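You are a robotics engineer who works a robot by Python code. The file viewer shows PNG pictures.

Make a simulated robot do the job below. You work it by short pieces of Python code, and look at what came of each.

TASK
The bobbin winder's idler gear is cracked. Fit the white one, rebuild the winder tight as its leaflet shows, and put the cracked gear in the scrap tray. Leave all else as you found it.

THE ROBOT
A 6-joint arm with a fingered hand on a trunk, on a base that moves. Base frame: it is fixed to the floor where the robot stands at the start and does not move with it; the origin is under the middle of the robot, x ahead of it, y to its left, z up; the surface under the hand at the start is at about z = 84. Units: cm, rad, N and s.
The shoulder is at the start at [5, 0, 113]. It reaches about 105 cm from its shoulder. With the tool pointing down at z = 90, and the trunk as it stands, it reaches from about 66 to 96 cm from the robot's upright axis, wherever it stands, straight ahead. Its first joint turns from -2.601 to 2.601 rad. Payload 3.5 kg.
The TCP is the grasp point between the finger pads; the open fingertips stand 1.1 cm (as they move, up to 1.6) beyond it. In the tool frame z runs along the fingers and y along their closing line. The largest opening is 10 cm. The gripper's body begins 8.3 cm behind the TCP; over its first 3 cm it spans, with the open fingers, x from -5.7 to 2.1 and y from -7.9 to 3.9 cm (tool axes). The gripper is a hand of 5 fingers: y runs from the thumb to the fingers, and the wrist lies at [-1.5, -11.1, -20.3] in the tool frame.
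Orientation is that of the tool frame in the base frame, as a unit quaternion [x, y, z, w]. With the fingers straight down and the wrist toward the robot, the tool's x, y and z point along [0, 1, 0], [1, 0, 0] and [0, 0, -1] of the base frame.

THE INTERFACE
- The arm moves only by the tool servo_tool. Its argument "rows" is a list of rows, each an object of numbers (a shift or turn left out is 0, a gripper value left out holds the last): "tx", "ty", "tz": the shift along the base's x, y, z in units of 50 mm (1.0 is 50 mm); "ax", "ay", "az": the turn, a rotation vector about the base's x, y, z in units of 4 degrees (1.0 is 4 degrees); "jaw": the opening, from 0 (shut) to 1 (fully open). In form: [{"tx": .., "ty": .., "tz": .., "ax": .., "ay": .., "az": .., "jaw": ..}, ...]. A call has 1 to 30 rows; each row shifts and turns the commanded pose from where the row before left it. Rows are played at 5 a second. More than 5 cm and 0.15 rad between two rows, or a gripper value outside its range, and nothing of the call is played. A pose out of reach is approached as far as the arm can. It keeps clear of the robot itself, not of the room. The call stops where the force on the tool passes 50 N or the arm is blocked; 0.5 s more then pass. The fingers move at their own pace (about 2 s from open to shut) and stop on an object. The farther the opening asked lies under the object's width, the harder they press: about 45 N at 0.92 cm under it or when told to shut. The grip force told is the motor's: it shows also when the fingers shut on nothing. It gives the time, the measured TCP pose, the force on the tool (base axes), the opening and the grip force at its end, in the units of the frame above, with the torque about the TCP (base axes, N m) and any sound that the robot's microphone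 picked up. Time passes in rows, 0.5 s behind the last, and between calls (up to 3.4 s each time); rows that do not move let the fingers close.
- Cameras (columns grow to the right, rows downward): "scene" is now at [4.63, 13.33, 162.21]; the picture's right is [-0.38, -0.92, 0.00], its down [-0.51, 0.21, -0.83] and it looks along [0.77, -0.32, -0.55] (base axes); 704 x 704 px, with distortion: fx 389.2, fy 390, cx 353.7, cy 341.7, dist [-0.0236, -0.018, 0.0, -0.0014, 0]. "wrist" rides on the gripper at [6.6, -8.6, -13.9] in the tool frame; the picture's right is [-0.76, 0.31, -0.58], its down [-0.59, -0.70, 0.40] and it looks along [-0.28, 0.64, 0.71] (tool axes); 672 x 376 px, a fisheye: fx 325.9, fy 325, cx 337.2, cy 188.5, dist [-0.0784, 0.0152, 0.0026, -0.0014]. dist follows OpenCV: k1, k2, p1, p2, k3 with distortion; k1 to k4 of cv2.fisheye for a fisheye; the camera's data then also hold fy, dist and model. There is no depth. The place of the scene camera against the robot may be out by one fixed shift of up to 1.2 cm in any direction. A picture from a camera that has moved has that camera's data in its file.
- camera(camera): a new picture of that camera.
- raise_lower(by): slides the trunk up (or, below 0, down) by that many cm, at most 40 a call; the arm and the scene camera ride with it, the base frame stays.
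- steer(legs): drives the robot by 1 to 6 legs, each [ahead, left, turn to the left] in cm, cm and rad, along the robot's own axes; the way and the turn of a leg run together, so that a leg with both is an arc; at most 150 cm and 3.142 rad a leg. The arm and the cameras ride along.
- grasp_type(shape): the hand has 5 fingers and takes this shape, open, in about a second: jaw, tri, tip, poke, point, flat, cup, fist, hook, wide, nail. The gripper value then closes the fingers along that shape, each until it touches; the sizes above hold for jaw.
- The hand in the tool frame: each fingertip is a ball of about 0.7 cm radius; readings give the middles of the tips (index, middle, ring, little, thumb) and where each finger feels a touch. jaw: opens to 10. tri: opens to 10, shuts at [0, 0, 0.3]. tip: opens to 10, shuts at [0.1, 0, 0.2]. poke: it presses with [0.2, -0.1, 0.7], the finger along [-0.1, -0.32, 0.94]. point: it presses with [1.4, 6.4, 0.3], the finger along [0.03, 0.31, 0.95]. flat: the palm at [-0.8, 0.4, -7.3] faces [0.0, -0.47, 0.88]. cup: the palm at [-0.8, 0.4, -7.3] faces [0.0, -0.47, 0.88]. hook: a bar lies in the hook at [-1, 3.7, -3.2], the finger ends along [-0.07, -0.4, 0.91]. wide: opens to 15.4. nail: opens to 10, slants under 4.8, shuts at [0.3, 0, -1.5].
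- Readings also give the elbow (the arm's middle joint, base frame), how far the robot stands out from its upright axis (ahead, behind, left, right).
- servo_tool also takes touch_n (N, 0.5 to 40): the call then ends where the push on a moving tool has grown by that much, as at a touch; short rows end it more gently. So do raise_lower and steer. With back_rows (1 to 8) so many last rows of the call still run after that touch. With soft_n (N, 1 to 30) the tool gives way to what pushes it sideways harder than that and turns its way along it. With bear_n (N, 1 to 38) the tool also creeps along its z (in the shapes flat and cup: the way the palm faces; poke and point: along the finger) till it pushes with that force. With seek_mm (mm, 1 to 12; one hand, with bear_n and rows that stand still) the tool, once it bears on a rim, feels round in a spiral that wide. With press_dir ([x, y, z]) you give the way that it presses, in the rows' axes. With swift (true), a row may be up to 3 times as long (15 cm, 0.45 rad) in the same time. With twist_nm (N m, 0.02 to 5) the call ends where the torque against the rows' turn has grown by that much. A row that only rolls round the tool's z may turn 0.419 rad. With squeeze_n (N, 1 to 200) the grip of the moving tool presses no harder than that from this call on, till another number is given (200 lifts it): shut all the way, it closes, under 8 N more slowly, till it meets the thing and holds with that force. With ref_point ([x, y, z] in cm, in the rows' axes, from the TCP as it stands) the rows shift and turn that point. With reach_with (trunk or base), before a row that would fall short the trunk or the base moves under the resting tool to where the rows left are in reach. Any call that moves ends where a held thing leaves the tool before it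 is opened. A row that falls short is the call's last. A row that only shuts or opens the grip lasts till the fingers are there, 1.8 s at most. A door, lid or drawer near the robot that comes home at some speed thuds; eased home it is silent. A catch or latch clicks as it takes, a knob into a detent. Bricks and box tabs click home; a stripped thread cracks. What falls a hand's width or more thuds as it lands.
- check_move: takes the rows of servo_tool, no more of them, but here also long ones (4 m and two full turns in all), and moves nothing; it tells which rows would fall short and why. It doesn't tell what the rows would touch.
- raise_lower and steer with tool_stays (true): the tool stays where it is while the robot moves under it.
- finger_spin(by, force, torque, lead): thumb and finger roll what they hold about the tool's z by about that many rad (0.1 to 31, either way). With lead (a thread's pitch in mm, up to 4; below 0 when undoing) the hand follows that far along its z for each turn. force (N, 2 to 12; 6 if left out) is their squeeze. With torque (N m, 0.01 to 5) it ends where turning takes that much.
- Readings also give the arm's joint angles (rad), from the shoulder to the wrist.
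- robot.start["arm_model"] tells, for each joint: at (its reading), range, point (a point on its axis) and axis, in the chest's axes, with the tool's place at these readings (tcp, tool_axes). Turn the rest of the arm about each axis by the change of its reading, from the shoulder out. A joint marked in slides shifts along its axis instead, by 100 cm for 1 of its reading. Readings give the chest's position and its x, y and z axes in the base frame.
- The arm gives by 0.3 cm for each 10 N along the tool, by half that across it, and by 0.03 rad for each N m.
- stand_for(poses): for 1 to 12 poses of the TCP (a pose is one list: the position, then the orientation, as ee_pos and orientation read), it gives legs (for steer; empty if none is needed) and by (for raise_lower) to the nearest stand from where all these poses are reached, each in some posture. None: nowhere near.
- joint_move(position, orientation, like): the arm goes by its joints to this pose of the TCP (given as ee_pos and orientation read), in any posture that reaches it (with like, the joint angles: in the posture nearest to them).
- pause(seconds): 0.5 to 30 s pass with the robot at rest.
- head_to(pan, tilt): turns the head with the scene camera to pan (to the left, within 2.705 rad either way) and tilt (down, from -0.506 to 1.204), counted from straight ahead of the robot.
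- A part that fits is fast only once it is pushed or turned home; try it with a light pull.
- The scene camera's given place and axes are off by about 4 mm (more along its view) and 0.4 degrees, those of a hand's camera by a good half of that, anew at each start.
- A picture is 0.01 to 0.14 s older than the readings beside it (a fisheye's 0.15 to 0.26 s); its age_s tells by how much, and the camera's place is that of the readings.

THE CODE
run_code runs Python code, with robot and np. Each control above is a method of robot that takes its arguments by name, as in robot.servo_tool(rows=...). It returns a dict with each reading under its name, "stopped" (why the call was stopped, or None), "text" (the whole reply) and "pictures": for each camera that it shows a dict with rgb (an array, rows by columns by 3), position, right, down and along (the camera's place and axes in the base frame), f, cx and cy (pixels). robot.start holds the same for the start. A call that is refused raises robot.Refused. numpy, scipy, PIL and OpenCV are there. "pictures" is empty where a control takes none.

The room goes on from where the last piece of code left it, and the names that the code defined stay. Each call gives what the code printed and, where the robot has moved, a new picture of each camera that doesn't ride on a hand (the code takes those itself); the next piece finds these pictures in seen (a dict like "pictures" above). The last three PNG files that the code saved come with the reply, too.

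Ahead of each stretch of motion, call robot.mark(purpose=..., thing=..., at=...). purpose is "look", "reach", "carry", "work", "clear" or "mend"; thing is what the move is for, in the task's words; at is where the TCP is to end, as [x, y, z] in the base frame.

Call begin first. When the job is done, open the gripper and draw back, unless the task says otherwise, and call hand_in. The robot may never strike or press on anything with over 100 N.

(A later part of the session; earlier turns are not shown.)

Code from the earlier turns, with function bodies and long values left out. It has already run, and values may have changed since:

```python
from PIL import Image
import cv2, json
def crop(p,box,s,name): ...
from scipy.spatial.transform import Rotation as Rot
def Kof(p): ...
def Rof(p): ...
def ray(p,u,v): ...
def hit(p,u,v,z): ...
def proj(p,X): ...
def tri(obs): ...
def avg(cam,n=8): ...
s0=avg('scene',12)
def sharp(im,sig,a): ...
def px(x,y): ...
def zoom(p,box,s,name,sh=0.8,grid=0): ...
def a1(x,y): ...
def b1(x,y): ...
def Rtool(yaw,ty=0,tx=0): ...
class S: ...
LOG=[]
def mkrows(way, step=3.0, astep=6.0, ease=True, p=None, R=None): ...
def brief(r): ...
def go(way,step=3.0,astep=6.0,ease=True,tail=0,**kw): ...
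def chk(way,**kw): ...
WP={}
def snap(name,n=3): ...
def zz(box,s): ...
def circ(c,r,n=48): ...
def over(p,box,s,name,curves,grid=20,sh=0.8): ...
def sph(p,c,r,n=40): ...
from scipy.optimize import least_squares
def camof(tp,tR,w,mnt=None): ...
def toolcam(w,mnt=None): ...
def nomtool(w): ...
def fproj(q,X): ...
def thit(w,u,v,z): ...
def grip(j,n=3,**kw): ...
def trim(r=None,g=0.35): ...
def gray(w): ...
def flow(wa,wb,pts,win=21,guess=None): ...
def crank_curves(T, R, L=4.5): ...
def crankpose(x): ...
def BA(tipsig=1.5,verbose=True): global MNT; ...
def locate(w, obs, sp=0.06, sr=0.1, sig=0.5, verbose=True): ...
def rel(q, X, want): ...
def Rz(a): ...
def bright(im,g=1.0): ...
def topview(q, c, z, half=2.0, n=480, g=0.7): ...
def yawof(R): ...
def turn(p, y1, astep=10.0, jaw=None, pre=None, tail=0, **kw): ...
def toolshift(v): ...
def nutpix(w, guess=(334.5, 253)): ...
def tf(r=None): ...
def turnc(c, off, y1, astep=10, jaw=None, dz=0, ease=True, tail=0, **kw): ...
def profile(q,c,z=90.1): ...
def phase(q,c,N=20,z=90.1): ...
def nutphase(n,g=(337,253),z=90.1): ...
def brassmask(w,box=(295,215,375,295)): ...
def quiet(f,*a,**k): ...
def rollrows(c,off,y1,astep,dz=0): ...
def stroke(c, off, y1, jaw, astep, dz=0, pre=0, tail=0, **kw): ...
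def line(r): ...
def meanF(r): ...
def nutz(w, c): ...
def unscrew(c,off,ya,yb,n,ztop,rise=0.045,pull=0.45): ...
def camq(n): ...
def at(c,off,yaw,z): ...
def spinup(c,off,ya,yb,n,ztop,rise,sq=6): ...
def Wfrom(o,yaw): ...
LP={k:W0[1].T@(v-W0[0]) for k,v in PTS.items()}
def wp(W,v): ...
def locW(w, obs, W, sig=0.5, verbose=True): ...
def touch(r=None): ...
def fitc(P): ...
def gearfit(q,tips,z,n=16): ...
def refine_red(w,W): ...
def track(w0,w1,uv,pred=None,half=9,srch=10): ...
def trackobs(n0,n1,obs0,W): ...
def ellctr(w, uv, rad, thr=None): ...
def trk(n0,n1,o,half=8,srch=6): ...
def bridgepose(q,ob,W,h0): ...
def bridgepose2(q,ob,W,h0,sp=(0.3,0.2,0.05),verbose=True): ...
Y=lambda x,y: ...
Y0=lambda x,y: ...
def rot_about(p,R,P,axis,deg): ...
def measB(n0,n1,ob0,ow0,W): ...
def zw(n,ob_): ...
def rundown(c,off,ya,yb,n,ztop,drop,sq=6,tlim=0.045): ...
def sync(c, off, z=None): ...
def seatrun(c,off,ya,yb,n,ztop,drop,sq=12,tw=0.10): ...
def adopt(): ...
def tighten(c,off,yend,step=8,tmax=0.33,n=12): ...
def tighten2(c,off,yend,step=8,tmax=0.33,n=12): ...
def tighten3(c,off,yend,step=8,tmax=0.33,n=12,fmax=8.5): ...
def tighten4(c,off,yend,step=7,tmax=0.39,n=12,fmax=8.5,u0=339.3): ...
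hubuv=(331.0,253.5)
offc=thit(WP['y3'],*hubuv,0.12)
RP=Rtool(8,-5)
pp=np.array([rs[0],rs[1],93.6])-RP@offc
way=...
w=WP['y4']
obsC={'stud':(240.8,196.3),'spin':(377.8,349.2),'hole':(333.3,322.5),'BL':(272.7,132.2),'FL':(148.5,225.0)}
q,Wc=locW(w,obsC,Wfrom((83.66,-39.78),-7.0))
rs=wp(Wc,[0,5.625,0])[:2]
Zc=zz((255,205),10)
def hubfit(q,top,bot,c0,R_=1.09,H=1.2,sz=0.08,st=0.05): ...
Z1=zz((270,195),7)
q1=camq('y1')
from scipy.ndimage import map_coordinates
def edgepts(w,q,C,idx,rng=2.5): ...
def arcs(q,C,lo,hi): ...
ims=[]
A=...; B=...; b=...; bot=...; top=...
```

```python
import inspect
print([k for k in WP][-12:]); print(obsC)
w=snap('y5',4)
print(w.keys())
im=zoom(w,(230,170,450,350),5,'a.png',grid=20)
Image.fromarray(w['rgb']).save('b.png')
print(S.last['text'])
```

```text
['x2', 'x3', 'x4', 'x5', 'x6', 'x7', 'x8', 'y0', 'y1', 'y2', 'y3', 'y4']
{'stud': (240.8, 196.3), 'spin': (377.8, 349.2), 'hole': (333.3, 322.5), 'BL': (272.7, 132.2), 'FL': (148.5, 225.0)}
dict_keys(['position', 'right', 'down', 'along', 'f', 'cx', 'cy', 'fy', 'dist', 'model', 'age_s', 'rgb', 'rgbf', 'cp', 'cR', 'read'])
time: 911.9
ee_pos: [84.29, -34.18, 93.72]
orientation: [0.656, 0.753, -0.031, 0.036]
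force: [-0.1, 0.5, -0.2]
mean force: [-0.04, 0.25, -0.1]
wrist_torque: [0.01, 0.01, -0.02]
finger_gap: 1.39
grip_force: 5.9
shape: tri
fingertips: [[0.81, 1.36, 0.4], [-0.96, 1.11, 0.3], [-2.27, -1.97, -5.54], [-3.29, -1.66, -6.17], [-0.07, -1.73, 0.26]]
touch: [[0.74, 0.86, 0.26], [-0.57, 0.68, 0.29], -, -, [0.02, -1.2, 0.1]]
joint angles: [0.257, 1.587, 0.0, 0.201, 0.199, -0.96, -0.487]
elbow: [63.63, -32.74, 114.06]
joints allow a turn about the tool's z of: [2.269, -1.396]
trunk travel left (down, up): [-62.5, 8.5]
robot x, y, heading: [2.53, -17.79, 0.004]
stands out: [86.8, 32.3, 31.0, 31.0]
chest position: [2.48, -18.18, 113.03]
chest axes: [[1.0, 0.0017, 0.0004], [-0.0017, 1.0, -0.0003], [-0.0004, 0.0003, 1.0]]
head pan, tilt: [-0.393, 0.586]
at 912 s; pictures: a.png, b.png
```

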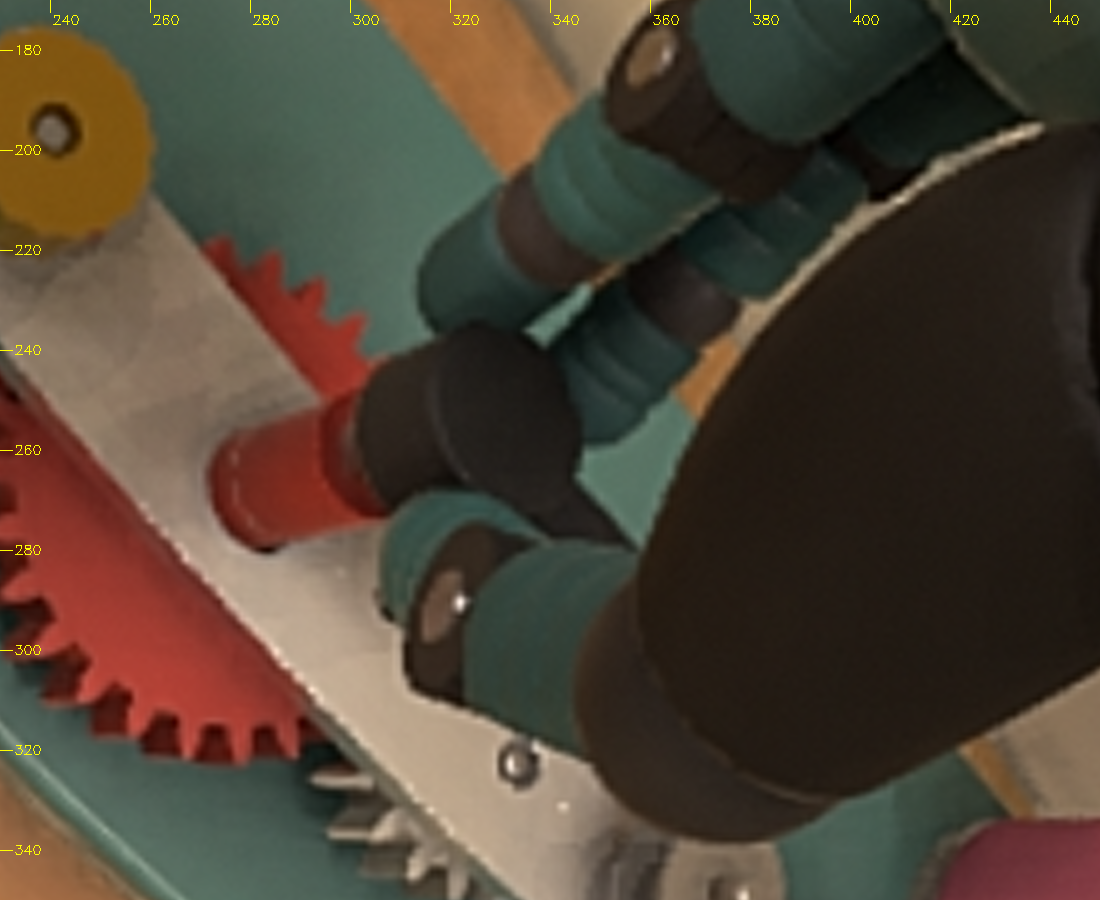

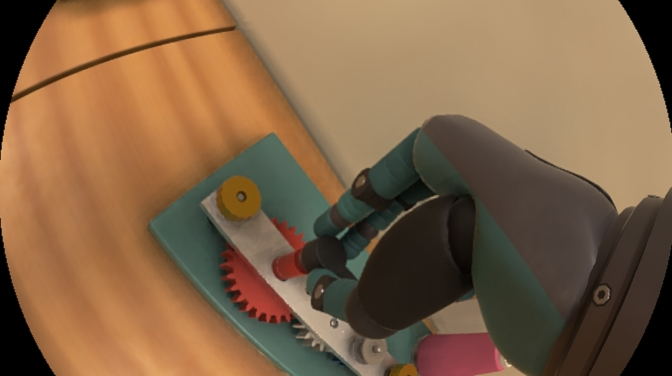

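```python
o5=trackobs('y4','y5',obsC,Wc)
q5,W5=locW(WP['y5'],o5,Wc)
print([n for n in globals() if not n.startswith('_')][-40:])
print(LP)
def ov(w,q,box,s,name,curves,gain=1.0):
    ww=dict(w); ww['rgbf']=np.clip(255*(np.clip(w['rgbf'],0,255)/255)**(1/gain),0,255)
    im=zoom(ww,box,s,None,grid=10)
    cols=[(0,255,0),(0,255,255),(255,255,0),(255,0,255),(255,255,255),(0,128,255)]
    for k,cu in enumerate(curves):
        uv=(fproj(q,np.atleast_2d(cu))-box[:2])*s
        for p in uv: cv2.circle(im,tuple(np.int32(np.round(p*16))),20,cols[k%6],-1,cv2.LINE_AA,4)
    Image.fromarray(im).save(name)
ov(WP['y5'],q5,(265,222,365,292),11,'a.png',[circ([*rs,91.1],1.0),circ([*rs,91.89],0.45),circ([84.25,-34.16,93.71],1.09),circ([84.12,-34.15,92.57],1.09)],gain=1.8)
ov(WP['y5'],q5,(265,222,365,292),11,'b.png',[],gain=2.0)
```

```text
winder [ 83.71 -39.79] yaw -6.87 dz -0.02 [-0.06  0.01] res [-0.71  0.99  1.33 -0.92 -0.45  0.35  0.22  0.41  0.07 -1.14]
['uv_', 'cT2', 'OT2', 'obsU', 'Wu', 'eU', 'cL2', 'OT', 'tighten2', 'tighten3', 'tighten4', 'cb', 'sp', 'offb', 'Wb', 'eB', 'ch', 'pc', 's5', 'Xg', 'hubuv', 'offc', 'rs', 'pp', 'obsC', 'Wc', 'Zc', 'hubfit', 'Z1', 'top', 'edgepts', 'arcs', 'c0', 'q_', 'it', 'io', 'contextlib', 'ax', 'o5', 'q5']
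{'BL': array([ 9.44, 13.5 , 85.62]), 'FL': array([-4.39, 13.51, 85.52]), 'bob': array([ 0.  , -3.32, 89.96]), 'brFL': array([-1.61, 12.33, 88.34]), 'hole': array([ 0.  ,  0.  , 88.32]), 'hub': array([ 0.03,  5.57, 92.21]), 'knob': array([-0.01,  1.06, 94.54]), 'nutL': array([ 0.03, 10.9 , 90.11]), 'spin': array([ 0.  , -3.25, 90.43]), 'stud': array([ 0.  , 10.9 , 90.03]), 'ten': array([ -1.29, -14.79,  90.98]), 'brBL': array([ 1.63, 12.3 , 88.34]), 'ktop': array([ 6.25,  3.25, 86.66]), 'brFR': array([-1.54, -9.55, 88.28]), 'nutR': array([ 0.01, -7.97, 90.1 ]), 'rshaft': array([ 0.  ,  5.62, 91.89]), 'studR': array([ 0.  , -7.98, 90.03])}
at 912 s; pictures: a.png, b.png
```

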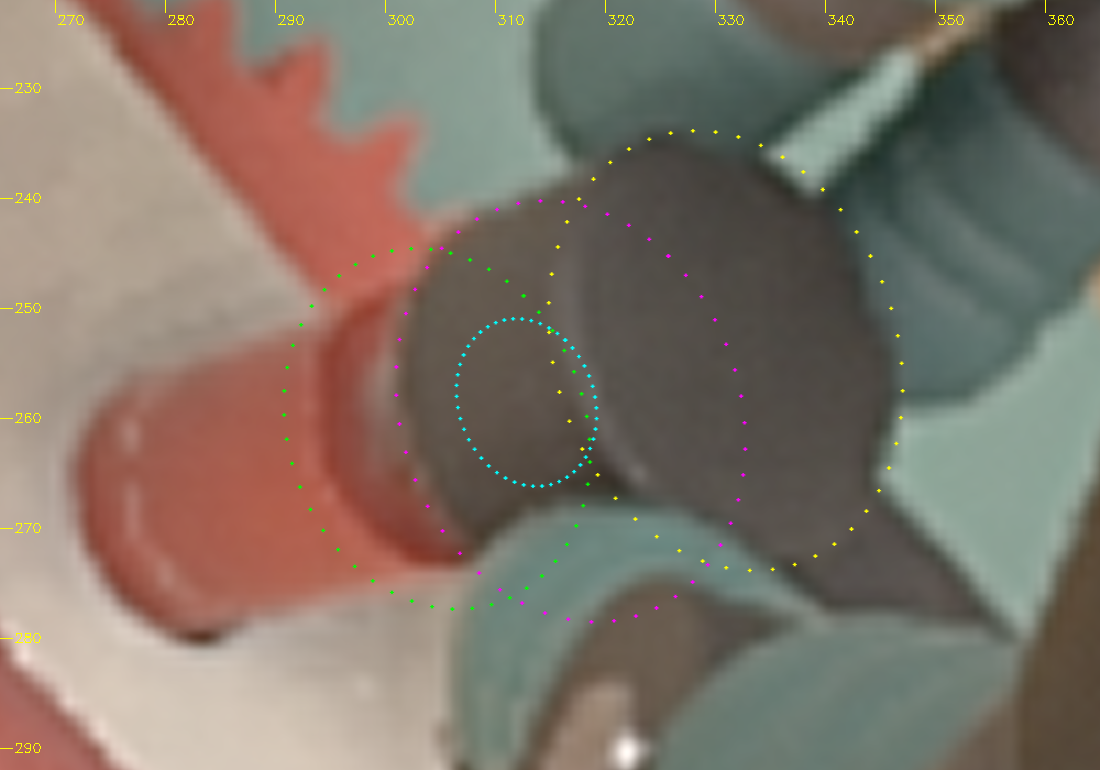

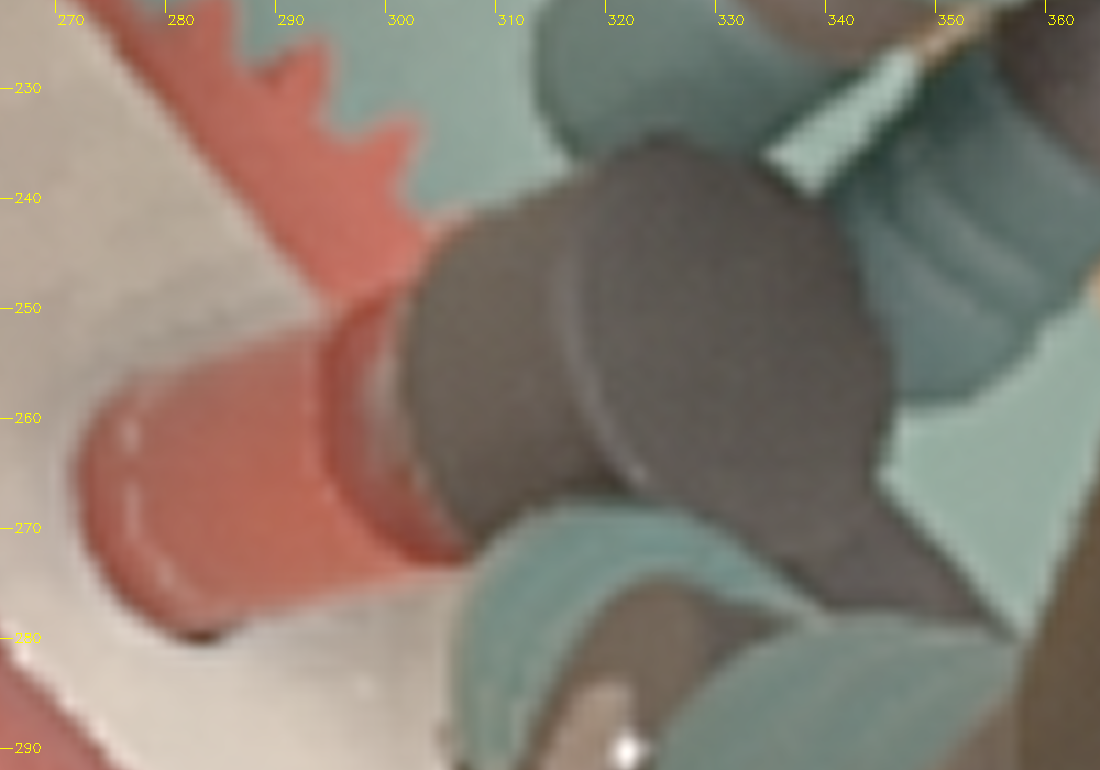

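```python
B=np.array([84.12,-34.15,92.57])+(S.p-np.array(S.last['ee_pos']))
p,R=rot_about(S.p,S.R,B,[0,-1,0],3)
p=p+np.array([0.25,-0.05,-0.4])
robot.mark(purpose='carry',thing='crank',at=[84.4,-34.2,92.2])
r=go([(p,R,None)],step=0.3,astep=1.5,tail=1,touch_n=2.5)
w=snap('y6',4)
o6=trackobs('y5','y6',o5,W5)
q6,W6=locW(WP['y6'],o6,W5)
rs6=wp(W6,LP['rshaft']);print(rs6)
tp=np.array(S.last['ee_pos'])
ov(WP['y6'],q6,(265,222,365,292),11,'a.png',[circ([*rs6[:2],91.1],0.78),circ([*rs6[:2],91.89],0.45),circ([*rs6[:2],tp[2]],1.09),circ([*rs6[:2],tp[2]-1.15],1.09)],gain=1.8)
```

```text
t 913.3 pos [84.5, -34.3, 93.33] d [-0.05 -0.09  0.  ] drot [-0.63 -0.12 -0.17] F [0.4, -0.8, 0.2] T [0.01, -0.02, -0.03] gap 1.38 gf 6.5 stop None
   > touch: [[0.68, 0.89, 0.33], [-0.55, 0.71, 0.28], -, -, [0.07, -1.16, 0.16]]
   > joints allow a turn about the tool's z of: [2.269, -1.396]
lost hole 0.6858897805213928
winder [ 83.66 -39.87] yaw -7.02 dz 0.02 [-0.1   0.03] res [-0.92  0.9   1.25 -0.51  0.25  0.76 -0.16 -1.38]
[ 84.35 -34.28  91.89]
at 913 s; pictures: scene, a.png
```

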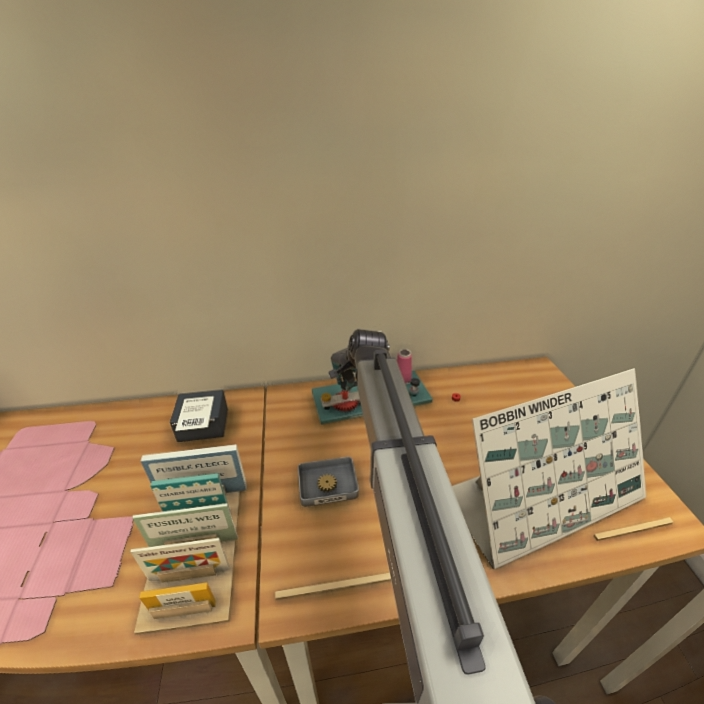

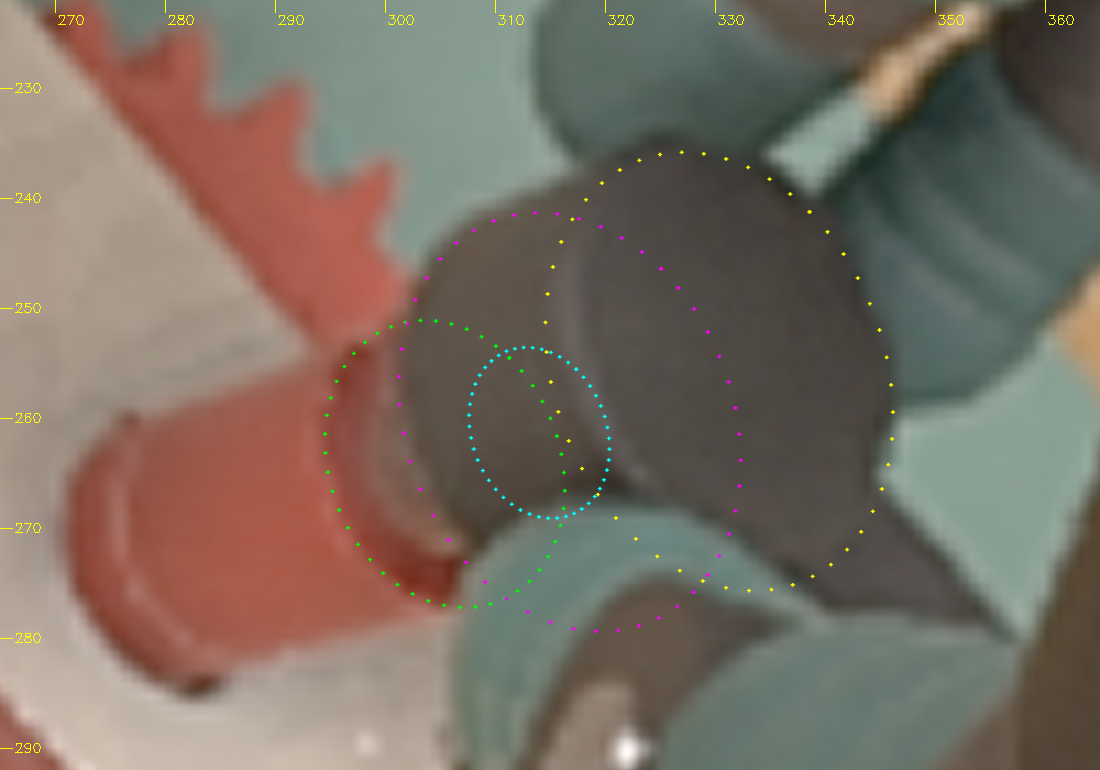

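```python
robot.mark(purpose='carry',thing='crank',at=[84.45,-34.28,92.15])
r=go([(S.p+np.array([-0.04,0,-1.35]),S.R,None)],step=0.13,ease=False,tail=0,touch_n=2.5)
print(r['text'])
w=snap('y7',4)
o7=trackobs('y6','y7',o6,W6)
q7,W7=locW(WP['y7'],o7,W6)
rs7=wp(W7,LP['rshaft']);print(rs7)
ov(WP['y7'],q7,(265,222,365,292),11,'a.png',[circ([*rs7[:2],91.1],0.78),circ([*rs7[:2],92.21],1.09),circ([*rs7[:2],91.1],1.09)],gain=1.8)
```

```text
t 915.9 pos [84.65, -34.24, 92.14] d [ 0.14 -0.03  0.16] drot [-0.63 -0.12 -0.17] F [0.4, -0.5, 1.6] T [0.04, 0.0, -0.01] gap 1.38 gf 6.5 stop None
   > touch: [[0.67, 0.83, 0.39], [-0.55, 0.63, 0.18], -, -, [0.16, -1.22, 0.1]]
   > joints allow a turn about the tool's z of: [2.269, -1.396]
time: 915.9
ee_pos: [84.65, -34.24, 92.14]
orientation: [0.657, 0.752, -0.015, 0.057]
force: [0.4, -0.5, 1.6]
wrist_torque: [0.04, 0.0, -0.01]
finger_gap: 1.38
grip_force: 6.5
shape: tri
fingertips: [[0.83, 1.3, 0.26], [-0.93, 1.03, 0.25], [-2.27, -1.97, -5.54], [-3.29, -1.66, -6.17], [0.05, -1.75, 0.34]]
touch: [[0.67, 0.83, 0.39], [-0.55, 0.63, 0.18], -, -, [0.16, -1.22, 0.1]]
joint angles: [0.26, 1.553, 0.0, 0.194, 0.223, -0.881, -0.511]
elbow: [62.94, -32.8, 111.89]
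joints allow a turn about the tool's z of: [2.269, -1.396]
trunk travel left (down, up): [-62.5, 8.5]
robot x, y, heading: [2.53, -17.79, 0.004]
stands out: [86.8, 32.3, 31.0, 31.0]
chest position: [2.46, -18.18, 113.03]
chest axes: [[1.0, 0.0017, 0.0006], [-0.0017, 1.0, -0.0003], [-0.0006, 0.0003, 1.0]]
head pan, tilt: [-0.393, 0.586]
winder [ 83.64 -39.81] yaw -7.03 dz 0.01 [-0.12  0.03] res [-1.1   1.08  1.45 -0.52  0.2   0.81 -0.07 -1.68]
[ 84.32 -34.22  91.89]
at 916 s; pictures: scene, a.png
```

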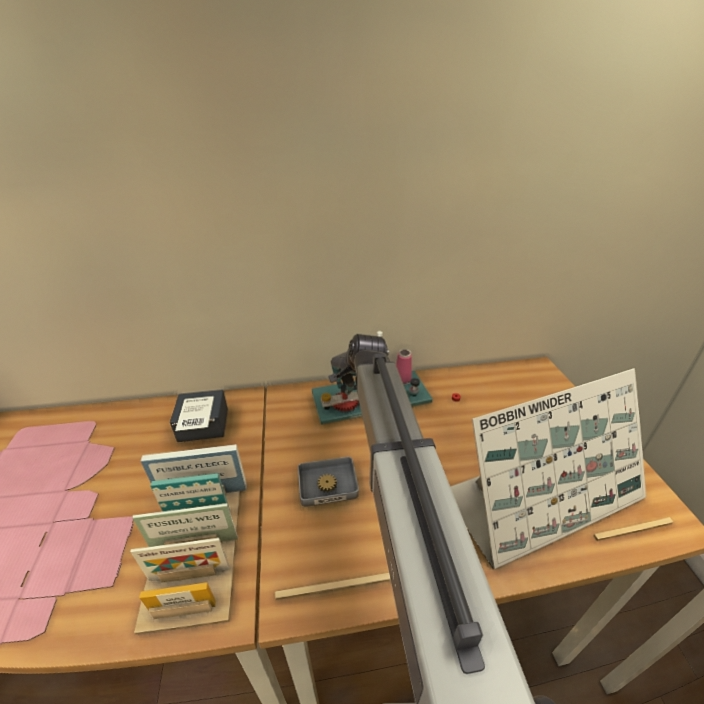

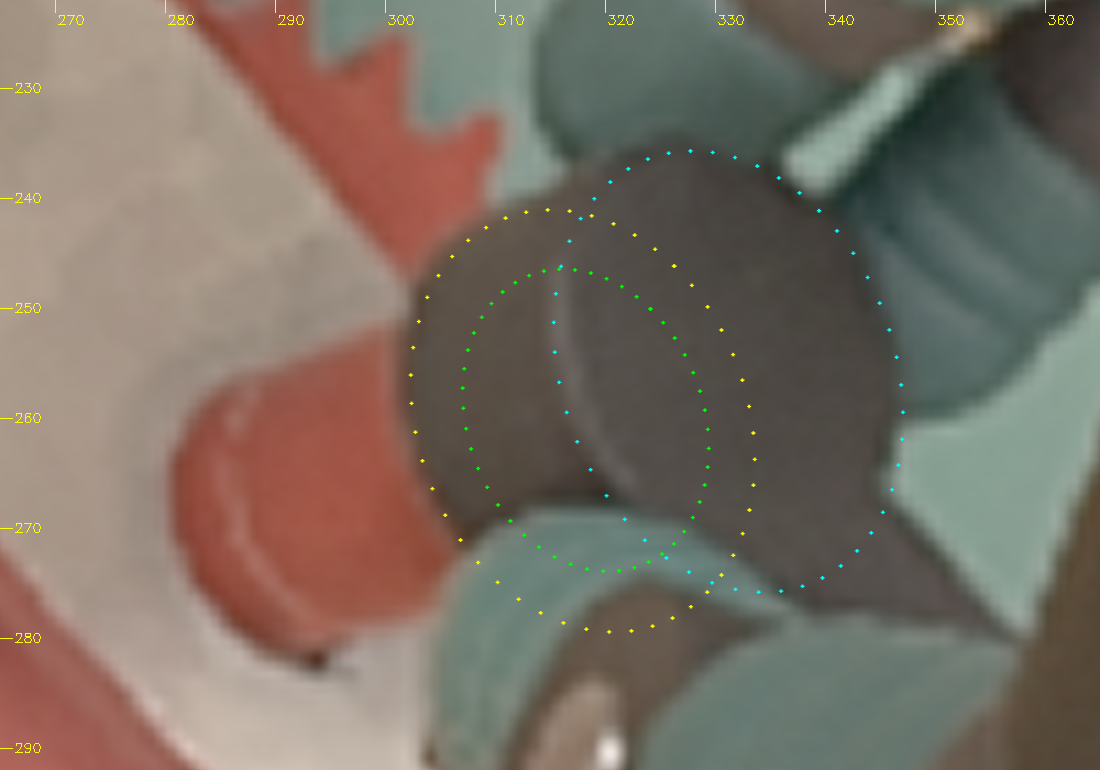

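```python
robot.mark(purpose='work',thing='crank',at=[84.5,-34.25,91.9])
r=go([(S.p+np.array([-0.08,0,-0.5]),S.R,None)],step=0.09,ease=False,tail=0,touch_n=5)
print(r['text'])
w=snap('y8',4)
o8=trackobs('y7','y8',o7,W7)
q8,W8=locW(WP['y8'],o8,W7)
rs8=wp(W8,LP['rshaft']);print(rs8)
ov(WP['y8'],q8,(265,222,365,292),11,'a.png',[circ([*rs8[:2],91.1],0.78),circ([*rs8[:2],92.21],1.09),circ([*rs8[:2],91.1],1.09)],gain=1.8)
```

```text
t 917.3 pos [84.47, -34.15, 91.9] d [0.04 0.06 0.42] drot [-0.63 -0.12 -0.17] F [0.8, -1.9, 6.4] T [0.01, 0.02, -0.02] gap 1.28 gf 7.2 stop None
   > touch: [[0.72, 0.72, 0.29], [-0.59, 0.59, 0.26], -, -, [0.04, -1.19, 0.39]]
   > joints allow a turn about the tool's z of: [2.269, -1.396]
   > heard: snap
time: 917.3
ee_pos: [84.47, -34.15, 91.9]
orientation: [0.657, 0.752, -0.015, 0.057]
force: [0.8, -1.9, 6.4]
wrist_torque: [0.01, 0.02, -0.02]
finger_gap: 1.28
grip_force: 7.2
shape: tri
fingertips: [[0.83, 1.3, 0.26], [-0.93, 1.03, 0.25], [-2.27, -1.97, -5.54], [-3.29, -1.66, -6.17], [-0.11, -1.71, 0.3]]
touch: [[0.72, 0.72, 0.29], [-0.59, 0.59, 0.26], -, -, [0.04, -1.19, 0.39]]
joint angles: [0.26, 1.55, 0.0, 0.192, 0.223, -0.876, -0.511]
elbow: [62.94, -32.86, 112.05]
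joints allow a turn about the tool's z of: [2.269, -1.396]
trunk travel left (down, up): [-62.5, 8.5]
robot x, y, heading: [2.53, -17.79, 0.004]
stands out: [86.7, 32.3, 31.0, 31.0]
chest position: [2.42, -18.18, 113.04]
chest axes: [[1.0, 0.0017, 0.0009], [-0.0017, 1.0, -0.0003], [-0.0009, 0.0003, 1.0]]
head pan, tilt: [-0.393, 0.586]
heard: snap
winder [ 83.62 -39.8 ] yaw -6.88 dz 0.08 [-0.11  0.01] res [-0.98  0.94  2.56 -0.43  0.4   0.49 -0.25 -1.23]
[ 84.3  -34.22  91.89]
at 917 s; pictures: scene, a.png
```

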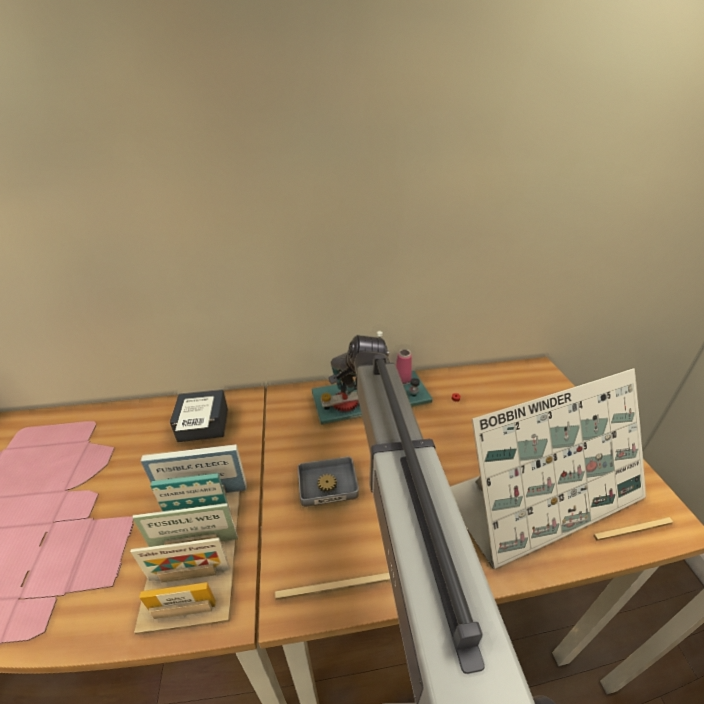

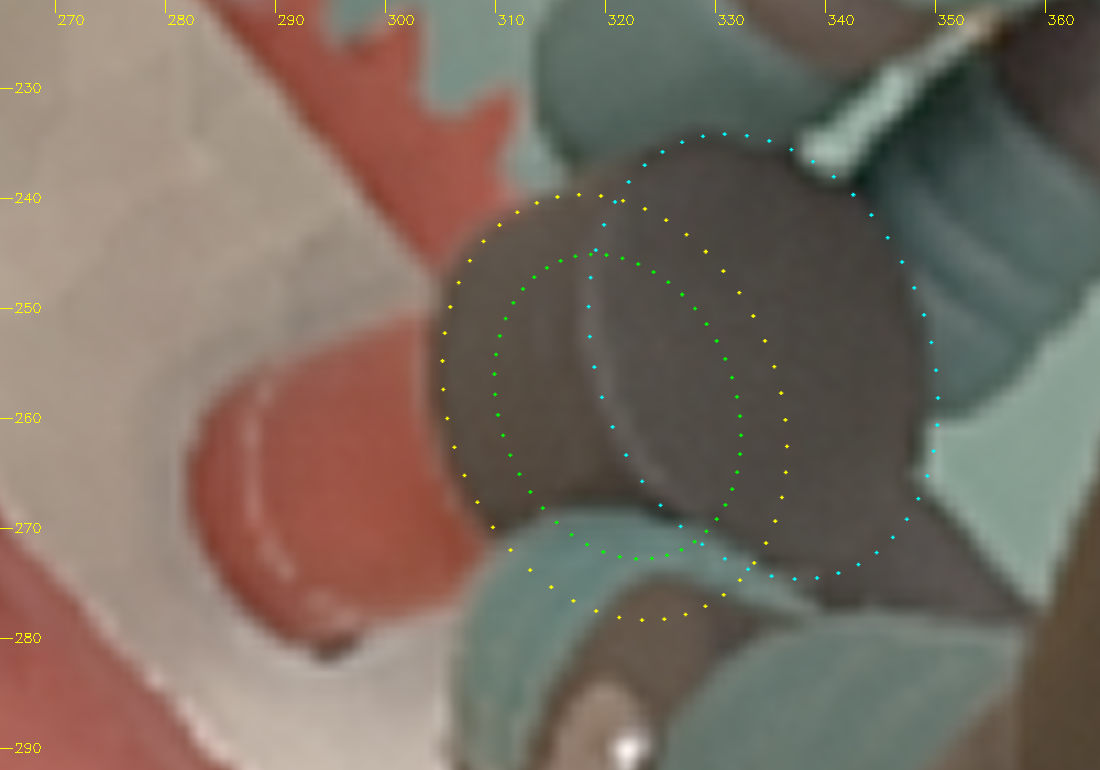

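```python
robot.mark(purpose='work',thing='crank',at=[84.45,-34.25,92.3])
r=go([(np.array([S.p[0],S.p[1]-0.03,92.35]),S.R,None)],step=0.22,ease=False,tail=2)
print(meanF(r))
w=snap('y9',4)
o9=trackobs('y8','y9',o8,W8)
q9,W9=locW(WP['y9'],o9,W8)
rs9=wp(W9,LP['rshaft']);print(rs9)
ov(WP['y9'],q9,(265,222,365,292),11,'a.png',[circ([*rs9[:2],91.1],0.78),circ([*rs9[:2],92.21],1.09),circ([*rs9[:2],91.1],1.09)],gain=1.8)
```

```text
t 918.6 pos [84.57, -34.23, 92.21] d [ 0.14  0.01 -0.14] drot [-0.64  0.05 -0.18] F [1.9, -0.2, -3.9] T [-0.01, 0.03, -0.02] gap 1.13 gf 7.3 stop None
   > mean force: [1.2, -0.25, -4.0]
   > touch: [[0.67, 0.83, 0.19], [-0.66, 0.7, 0.19], -, -, [-0.01, -1.22, 0.17]]
   > joints allow a turn about the tool's z of: [2.269, -1.396]
[ 1.2  -0.25 -4.  ]
winder [ 83.64 -39.72] yaw -7.06 dz -0.00 [-0.13  0.04] res [-1.19  1.05  1.39 -0.6   0.23  0.99 -0.09 -1.64]
[ 84.33 -34.14  91.89]
at 919 s; pictures: scene, a.png
```

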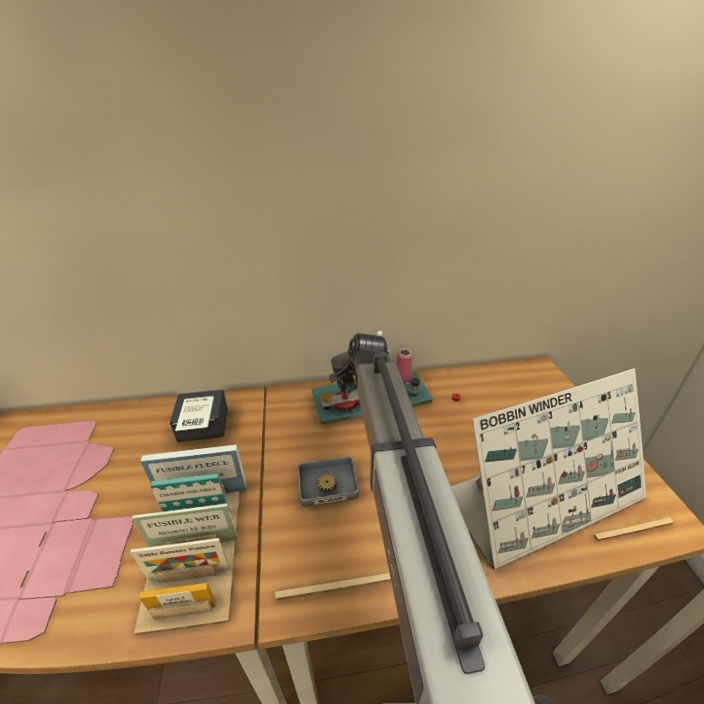

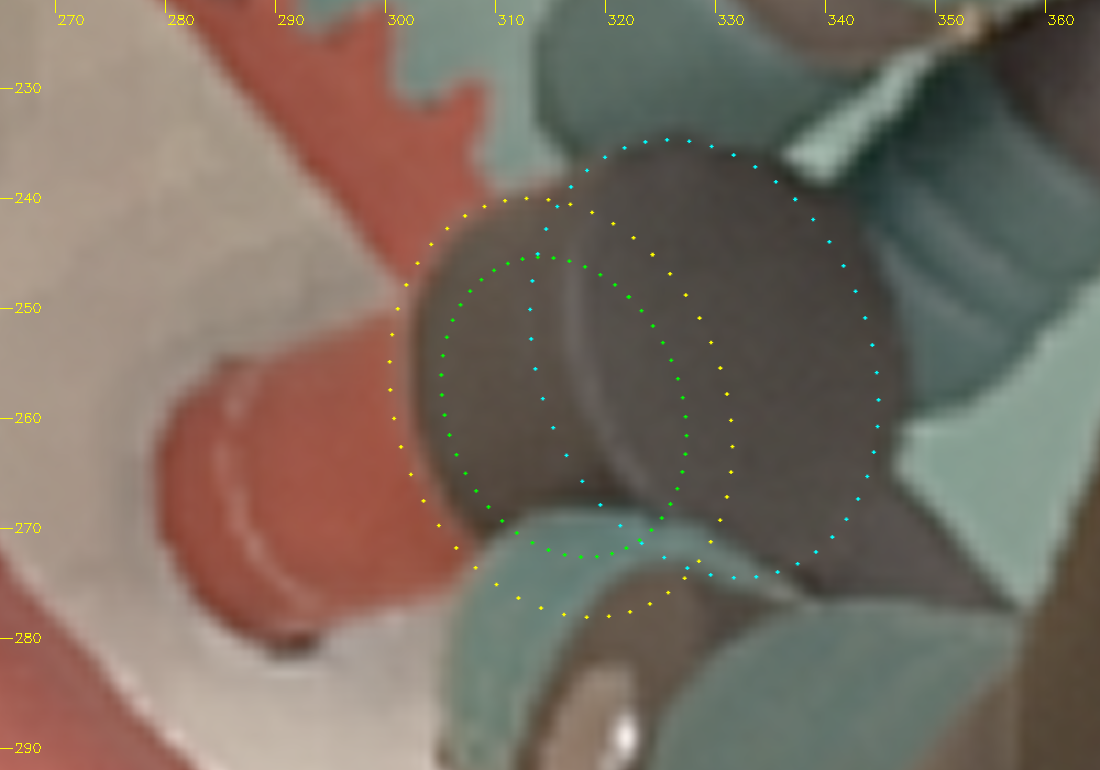

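```python
robot.mark(purpose='clear',thing='crank',at=[83.5,-34.0,100.0])
r=robot.servo_tool(rows=[dict(tz=-0.3/5,tx=-0.05/5),dict(jaw=0.37),dict(tx=0.0)]);S.p=S.p+np.array([-0.05,0,-0.3]);S.jaw=0.37;S.last=r;LOG.append(r);brief(r);print(r['fingertips'])
if all(t is None for t in r['touch']) if isinstance(r.get('touch'),list) else ('[' not in r['text'].split('touch:')[1].split('\n')[0][2:] if 'touch:' in r['text'] else True):
    r=go([(S.p+np.array([0,0,3.0]),S.R,None),(np.array([83.5,-34.0,100.0]),Rtool(8,-5),None)],step=1.5,astep=3,tail=1)
    w=snap('z0',4)
    zoom(w,(150,130,450,376),3.6,'a.png',grid=20)
else:
    print('still touching',r.get('touch'))
```

```text
t 920.4 pos [84.34, -34.33, 92.06] d [-0.04 -0.09  0.01] drot [-0.64  0.05 -0.18] F [0.3, -0.1, 0.7] T [0.01, -0.02, 0.0] gap 3.68 gf 0.0 stop None
   > mean force: [-0.25, -0.18, 0.08]
   > joints allow a turn about the tool's z of: [2.269, -1.396]
[[0.76, 2.52, 0.39], [-0.88, 2.6, 0.38], [-2.28, -1.7, -4.22], [-3.34, -1.61, -5.07], [0.04, -2.79, 0.28]]
t 922.5 pos [83.58, -33.96, 100.06] d [0.08 0.04 0.06] drot [-0.42 -0.26 -0.2 ] F [-0.1, 0.5, 0.1] T [0.02, 0.06, -0.01] gap 3.68 gf 0.0 stop None
   > joints allow a turn about the tool's z of: [2.269, -0.873]
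at 922 s; pictures: scene, a.png
```

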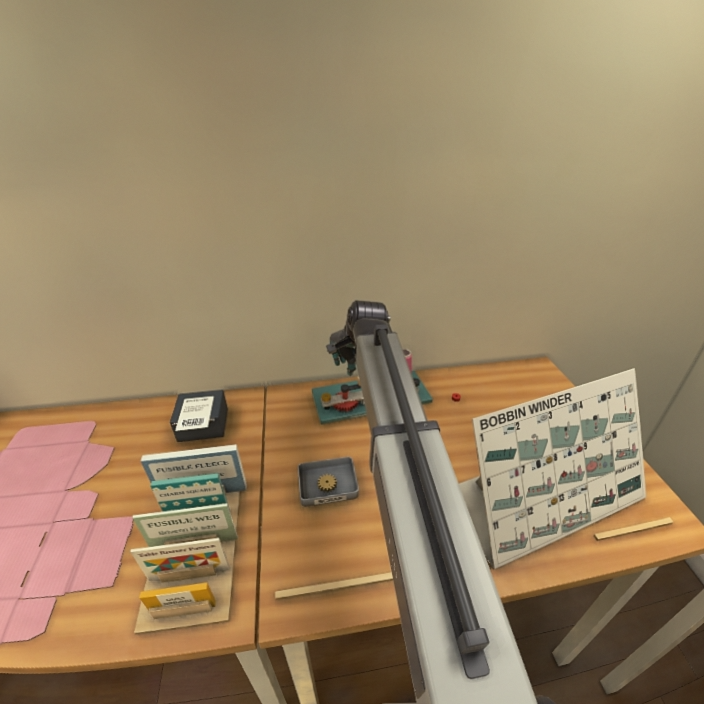

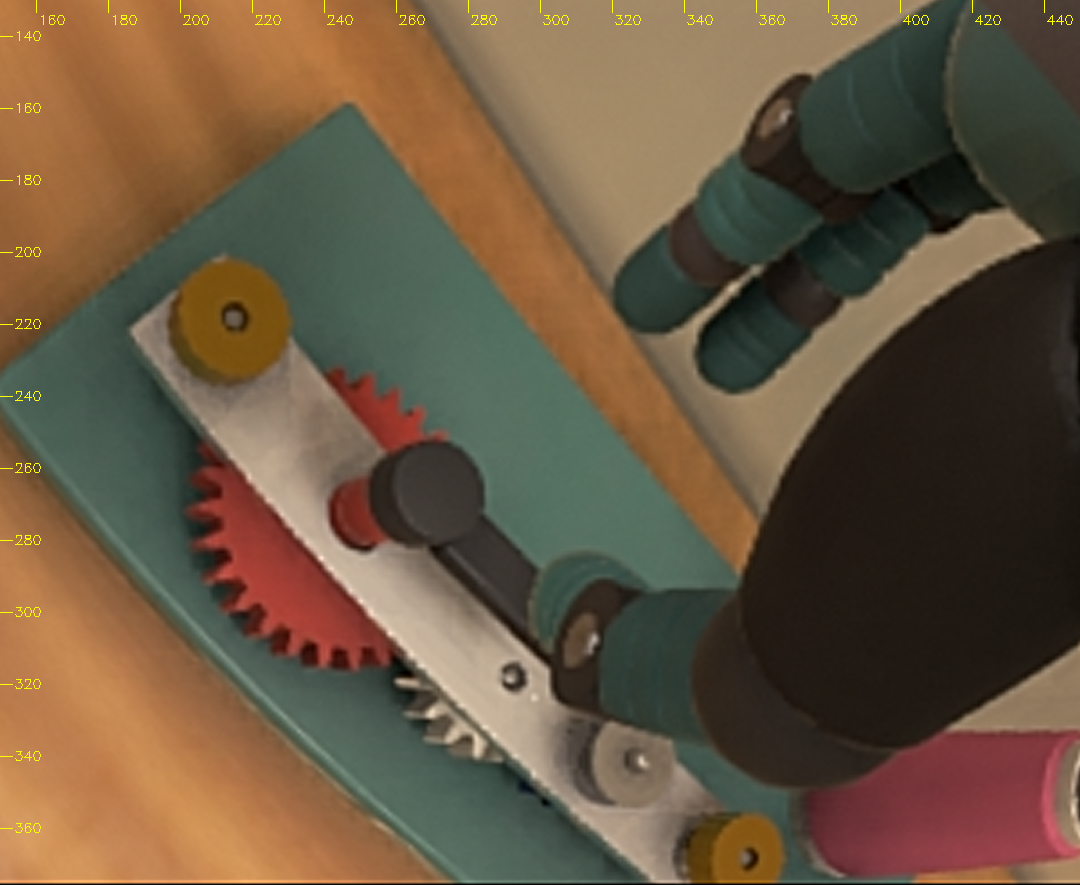

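```python
tgt=np.array([74.0,-20.0,107.0])
way=[(np.array([81.0,-31.0,103.5]),Rtool(4,-2),1.0),(tgt,Rtool(-2,0),1.0)]
rows,_,_,_=mkrows(way,3.0,6.0,True)
print(robot.check_move(rows=rows)['text'])
robot.mark(purpose='clear',thing='bobbin winder',at=list(map(float,tgt)))
r=go(way,step=3.0,astep=6,tail=2)
w=snap('z1',4)
sF=avg('scene',6)
zoom(w,(150,130,550,376),2.8,'a.png',grid=20)
a=zoom(s0,(295,325,475,440),5.5,None); b=zoom(sF,(295,325,475,440),5.5,None)
Image.fromarray(np.vstack([a,b])).save('b.png')
zoom(sF,(465,360,665,575),5.5,'c.png')
for k in ('position','along'): print(s0[k],sF[k])
```

```text
every row is in reach
fingertips at the last pose, as now bent (base frame): [[76.6, -19.3, 106.7], [76.6, -21.0, 106.7], [72.3, -22.2, 111.1], [72.3, -23.2, 112.0], [71.3, -19.9, 106.8]]
t 925.0 pos [73.96, -20.11, 107.04] d [-0.04 -0.11  0.04] drot [-0.24 -0.08 -0.11] F [0.2, -0.6, 0.0] T [-0.04, -0.02, 0.01] gap 9.98 gf 0.1 stop None
   > mean force: [-0.28, 0.27, 0.11]
   > joints allow a turn about the tool's z of: [1.745, -1.047]
[  4.63  13.33 162.21] [  7.06  -4.85 162.22]
[ 0.77 -0.32 -0.55] [ 0.77 -0.32 -0.55]
at 925 s; pictures: scene, a.png, b.png, c.png
```

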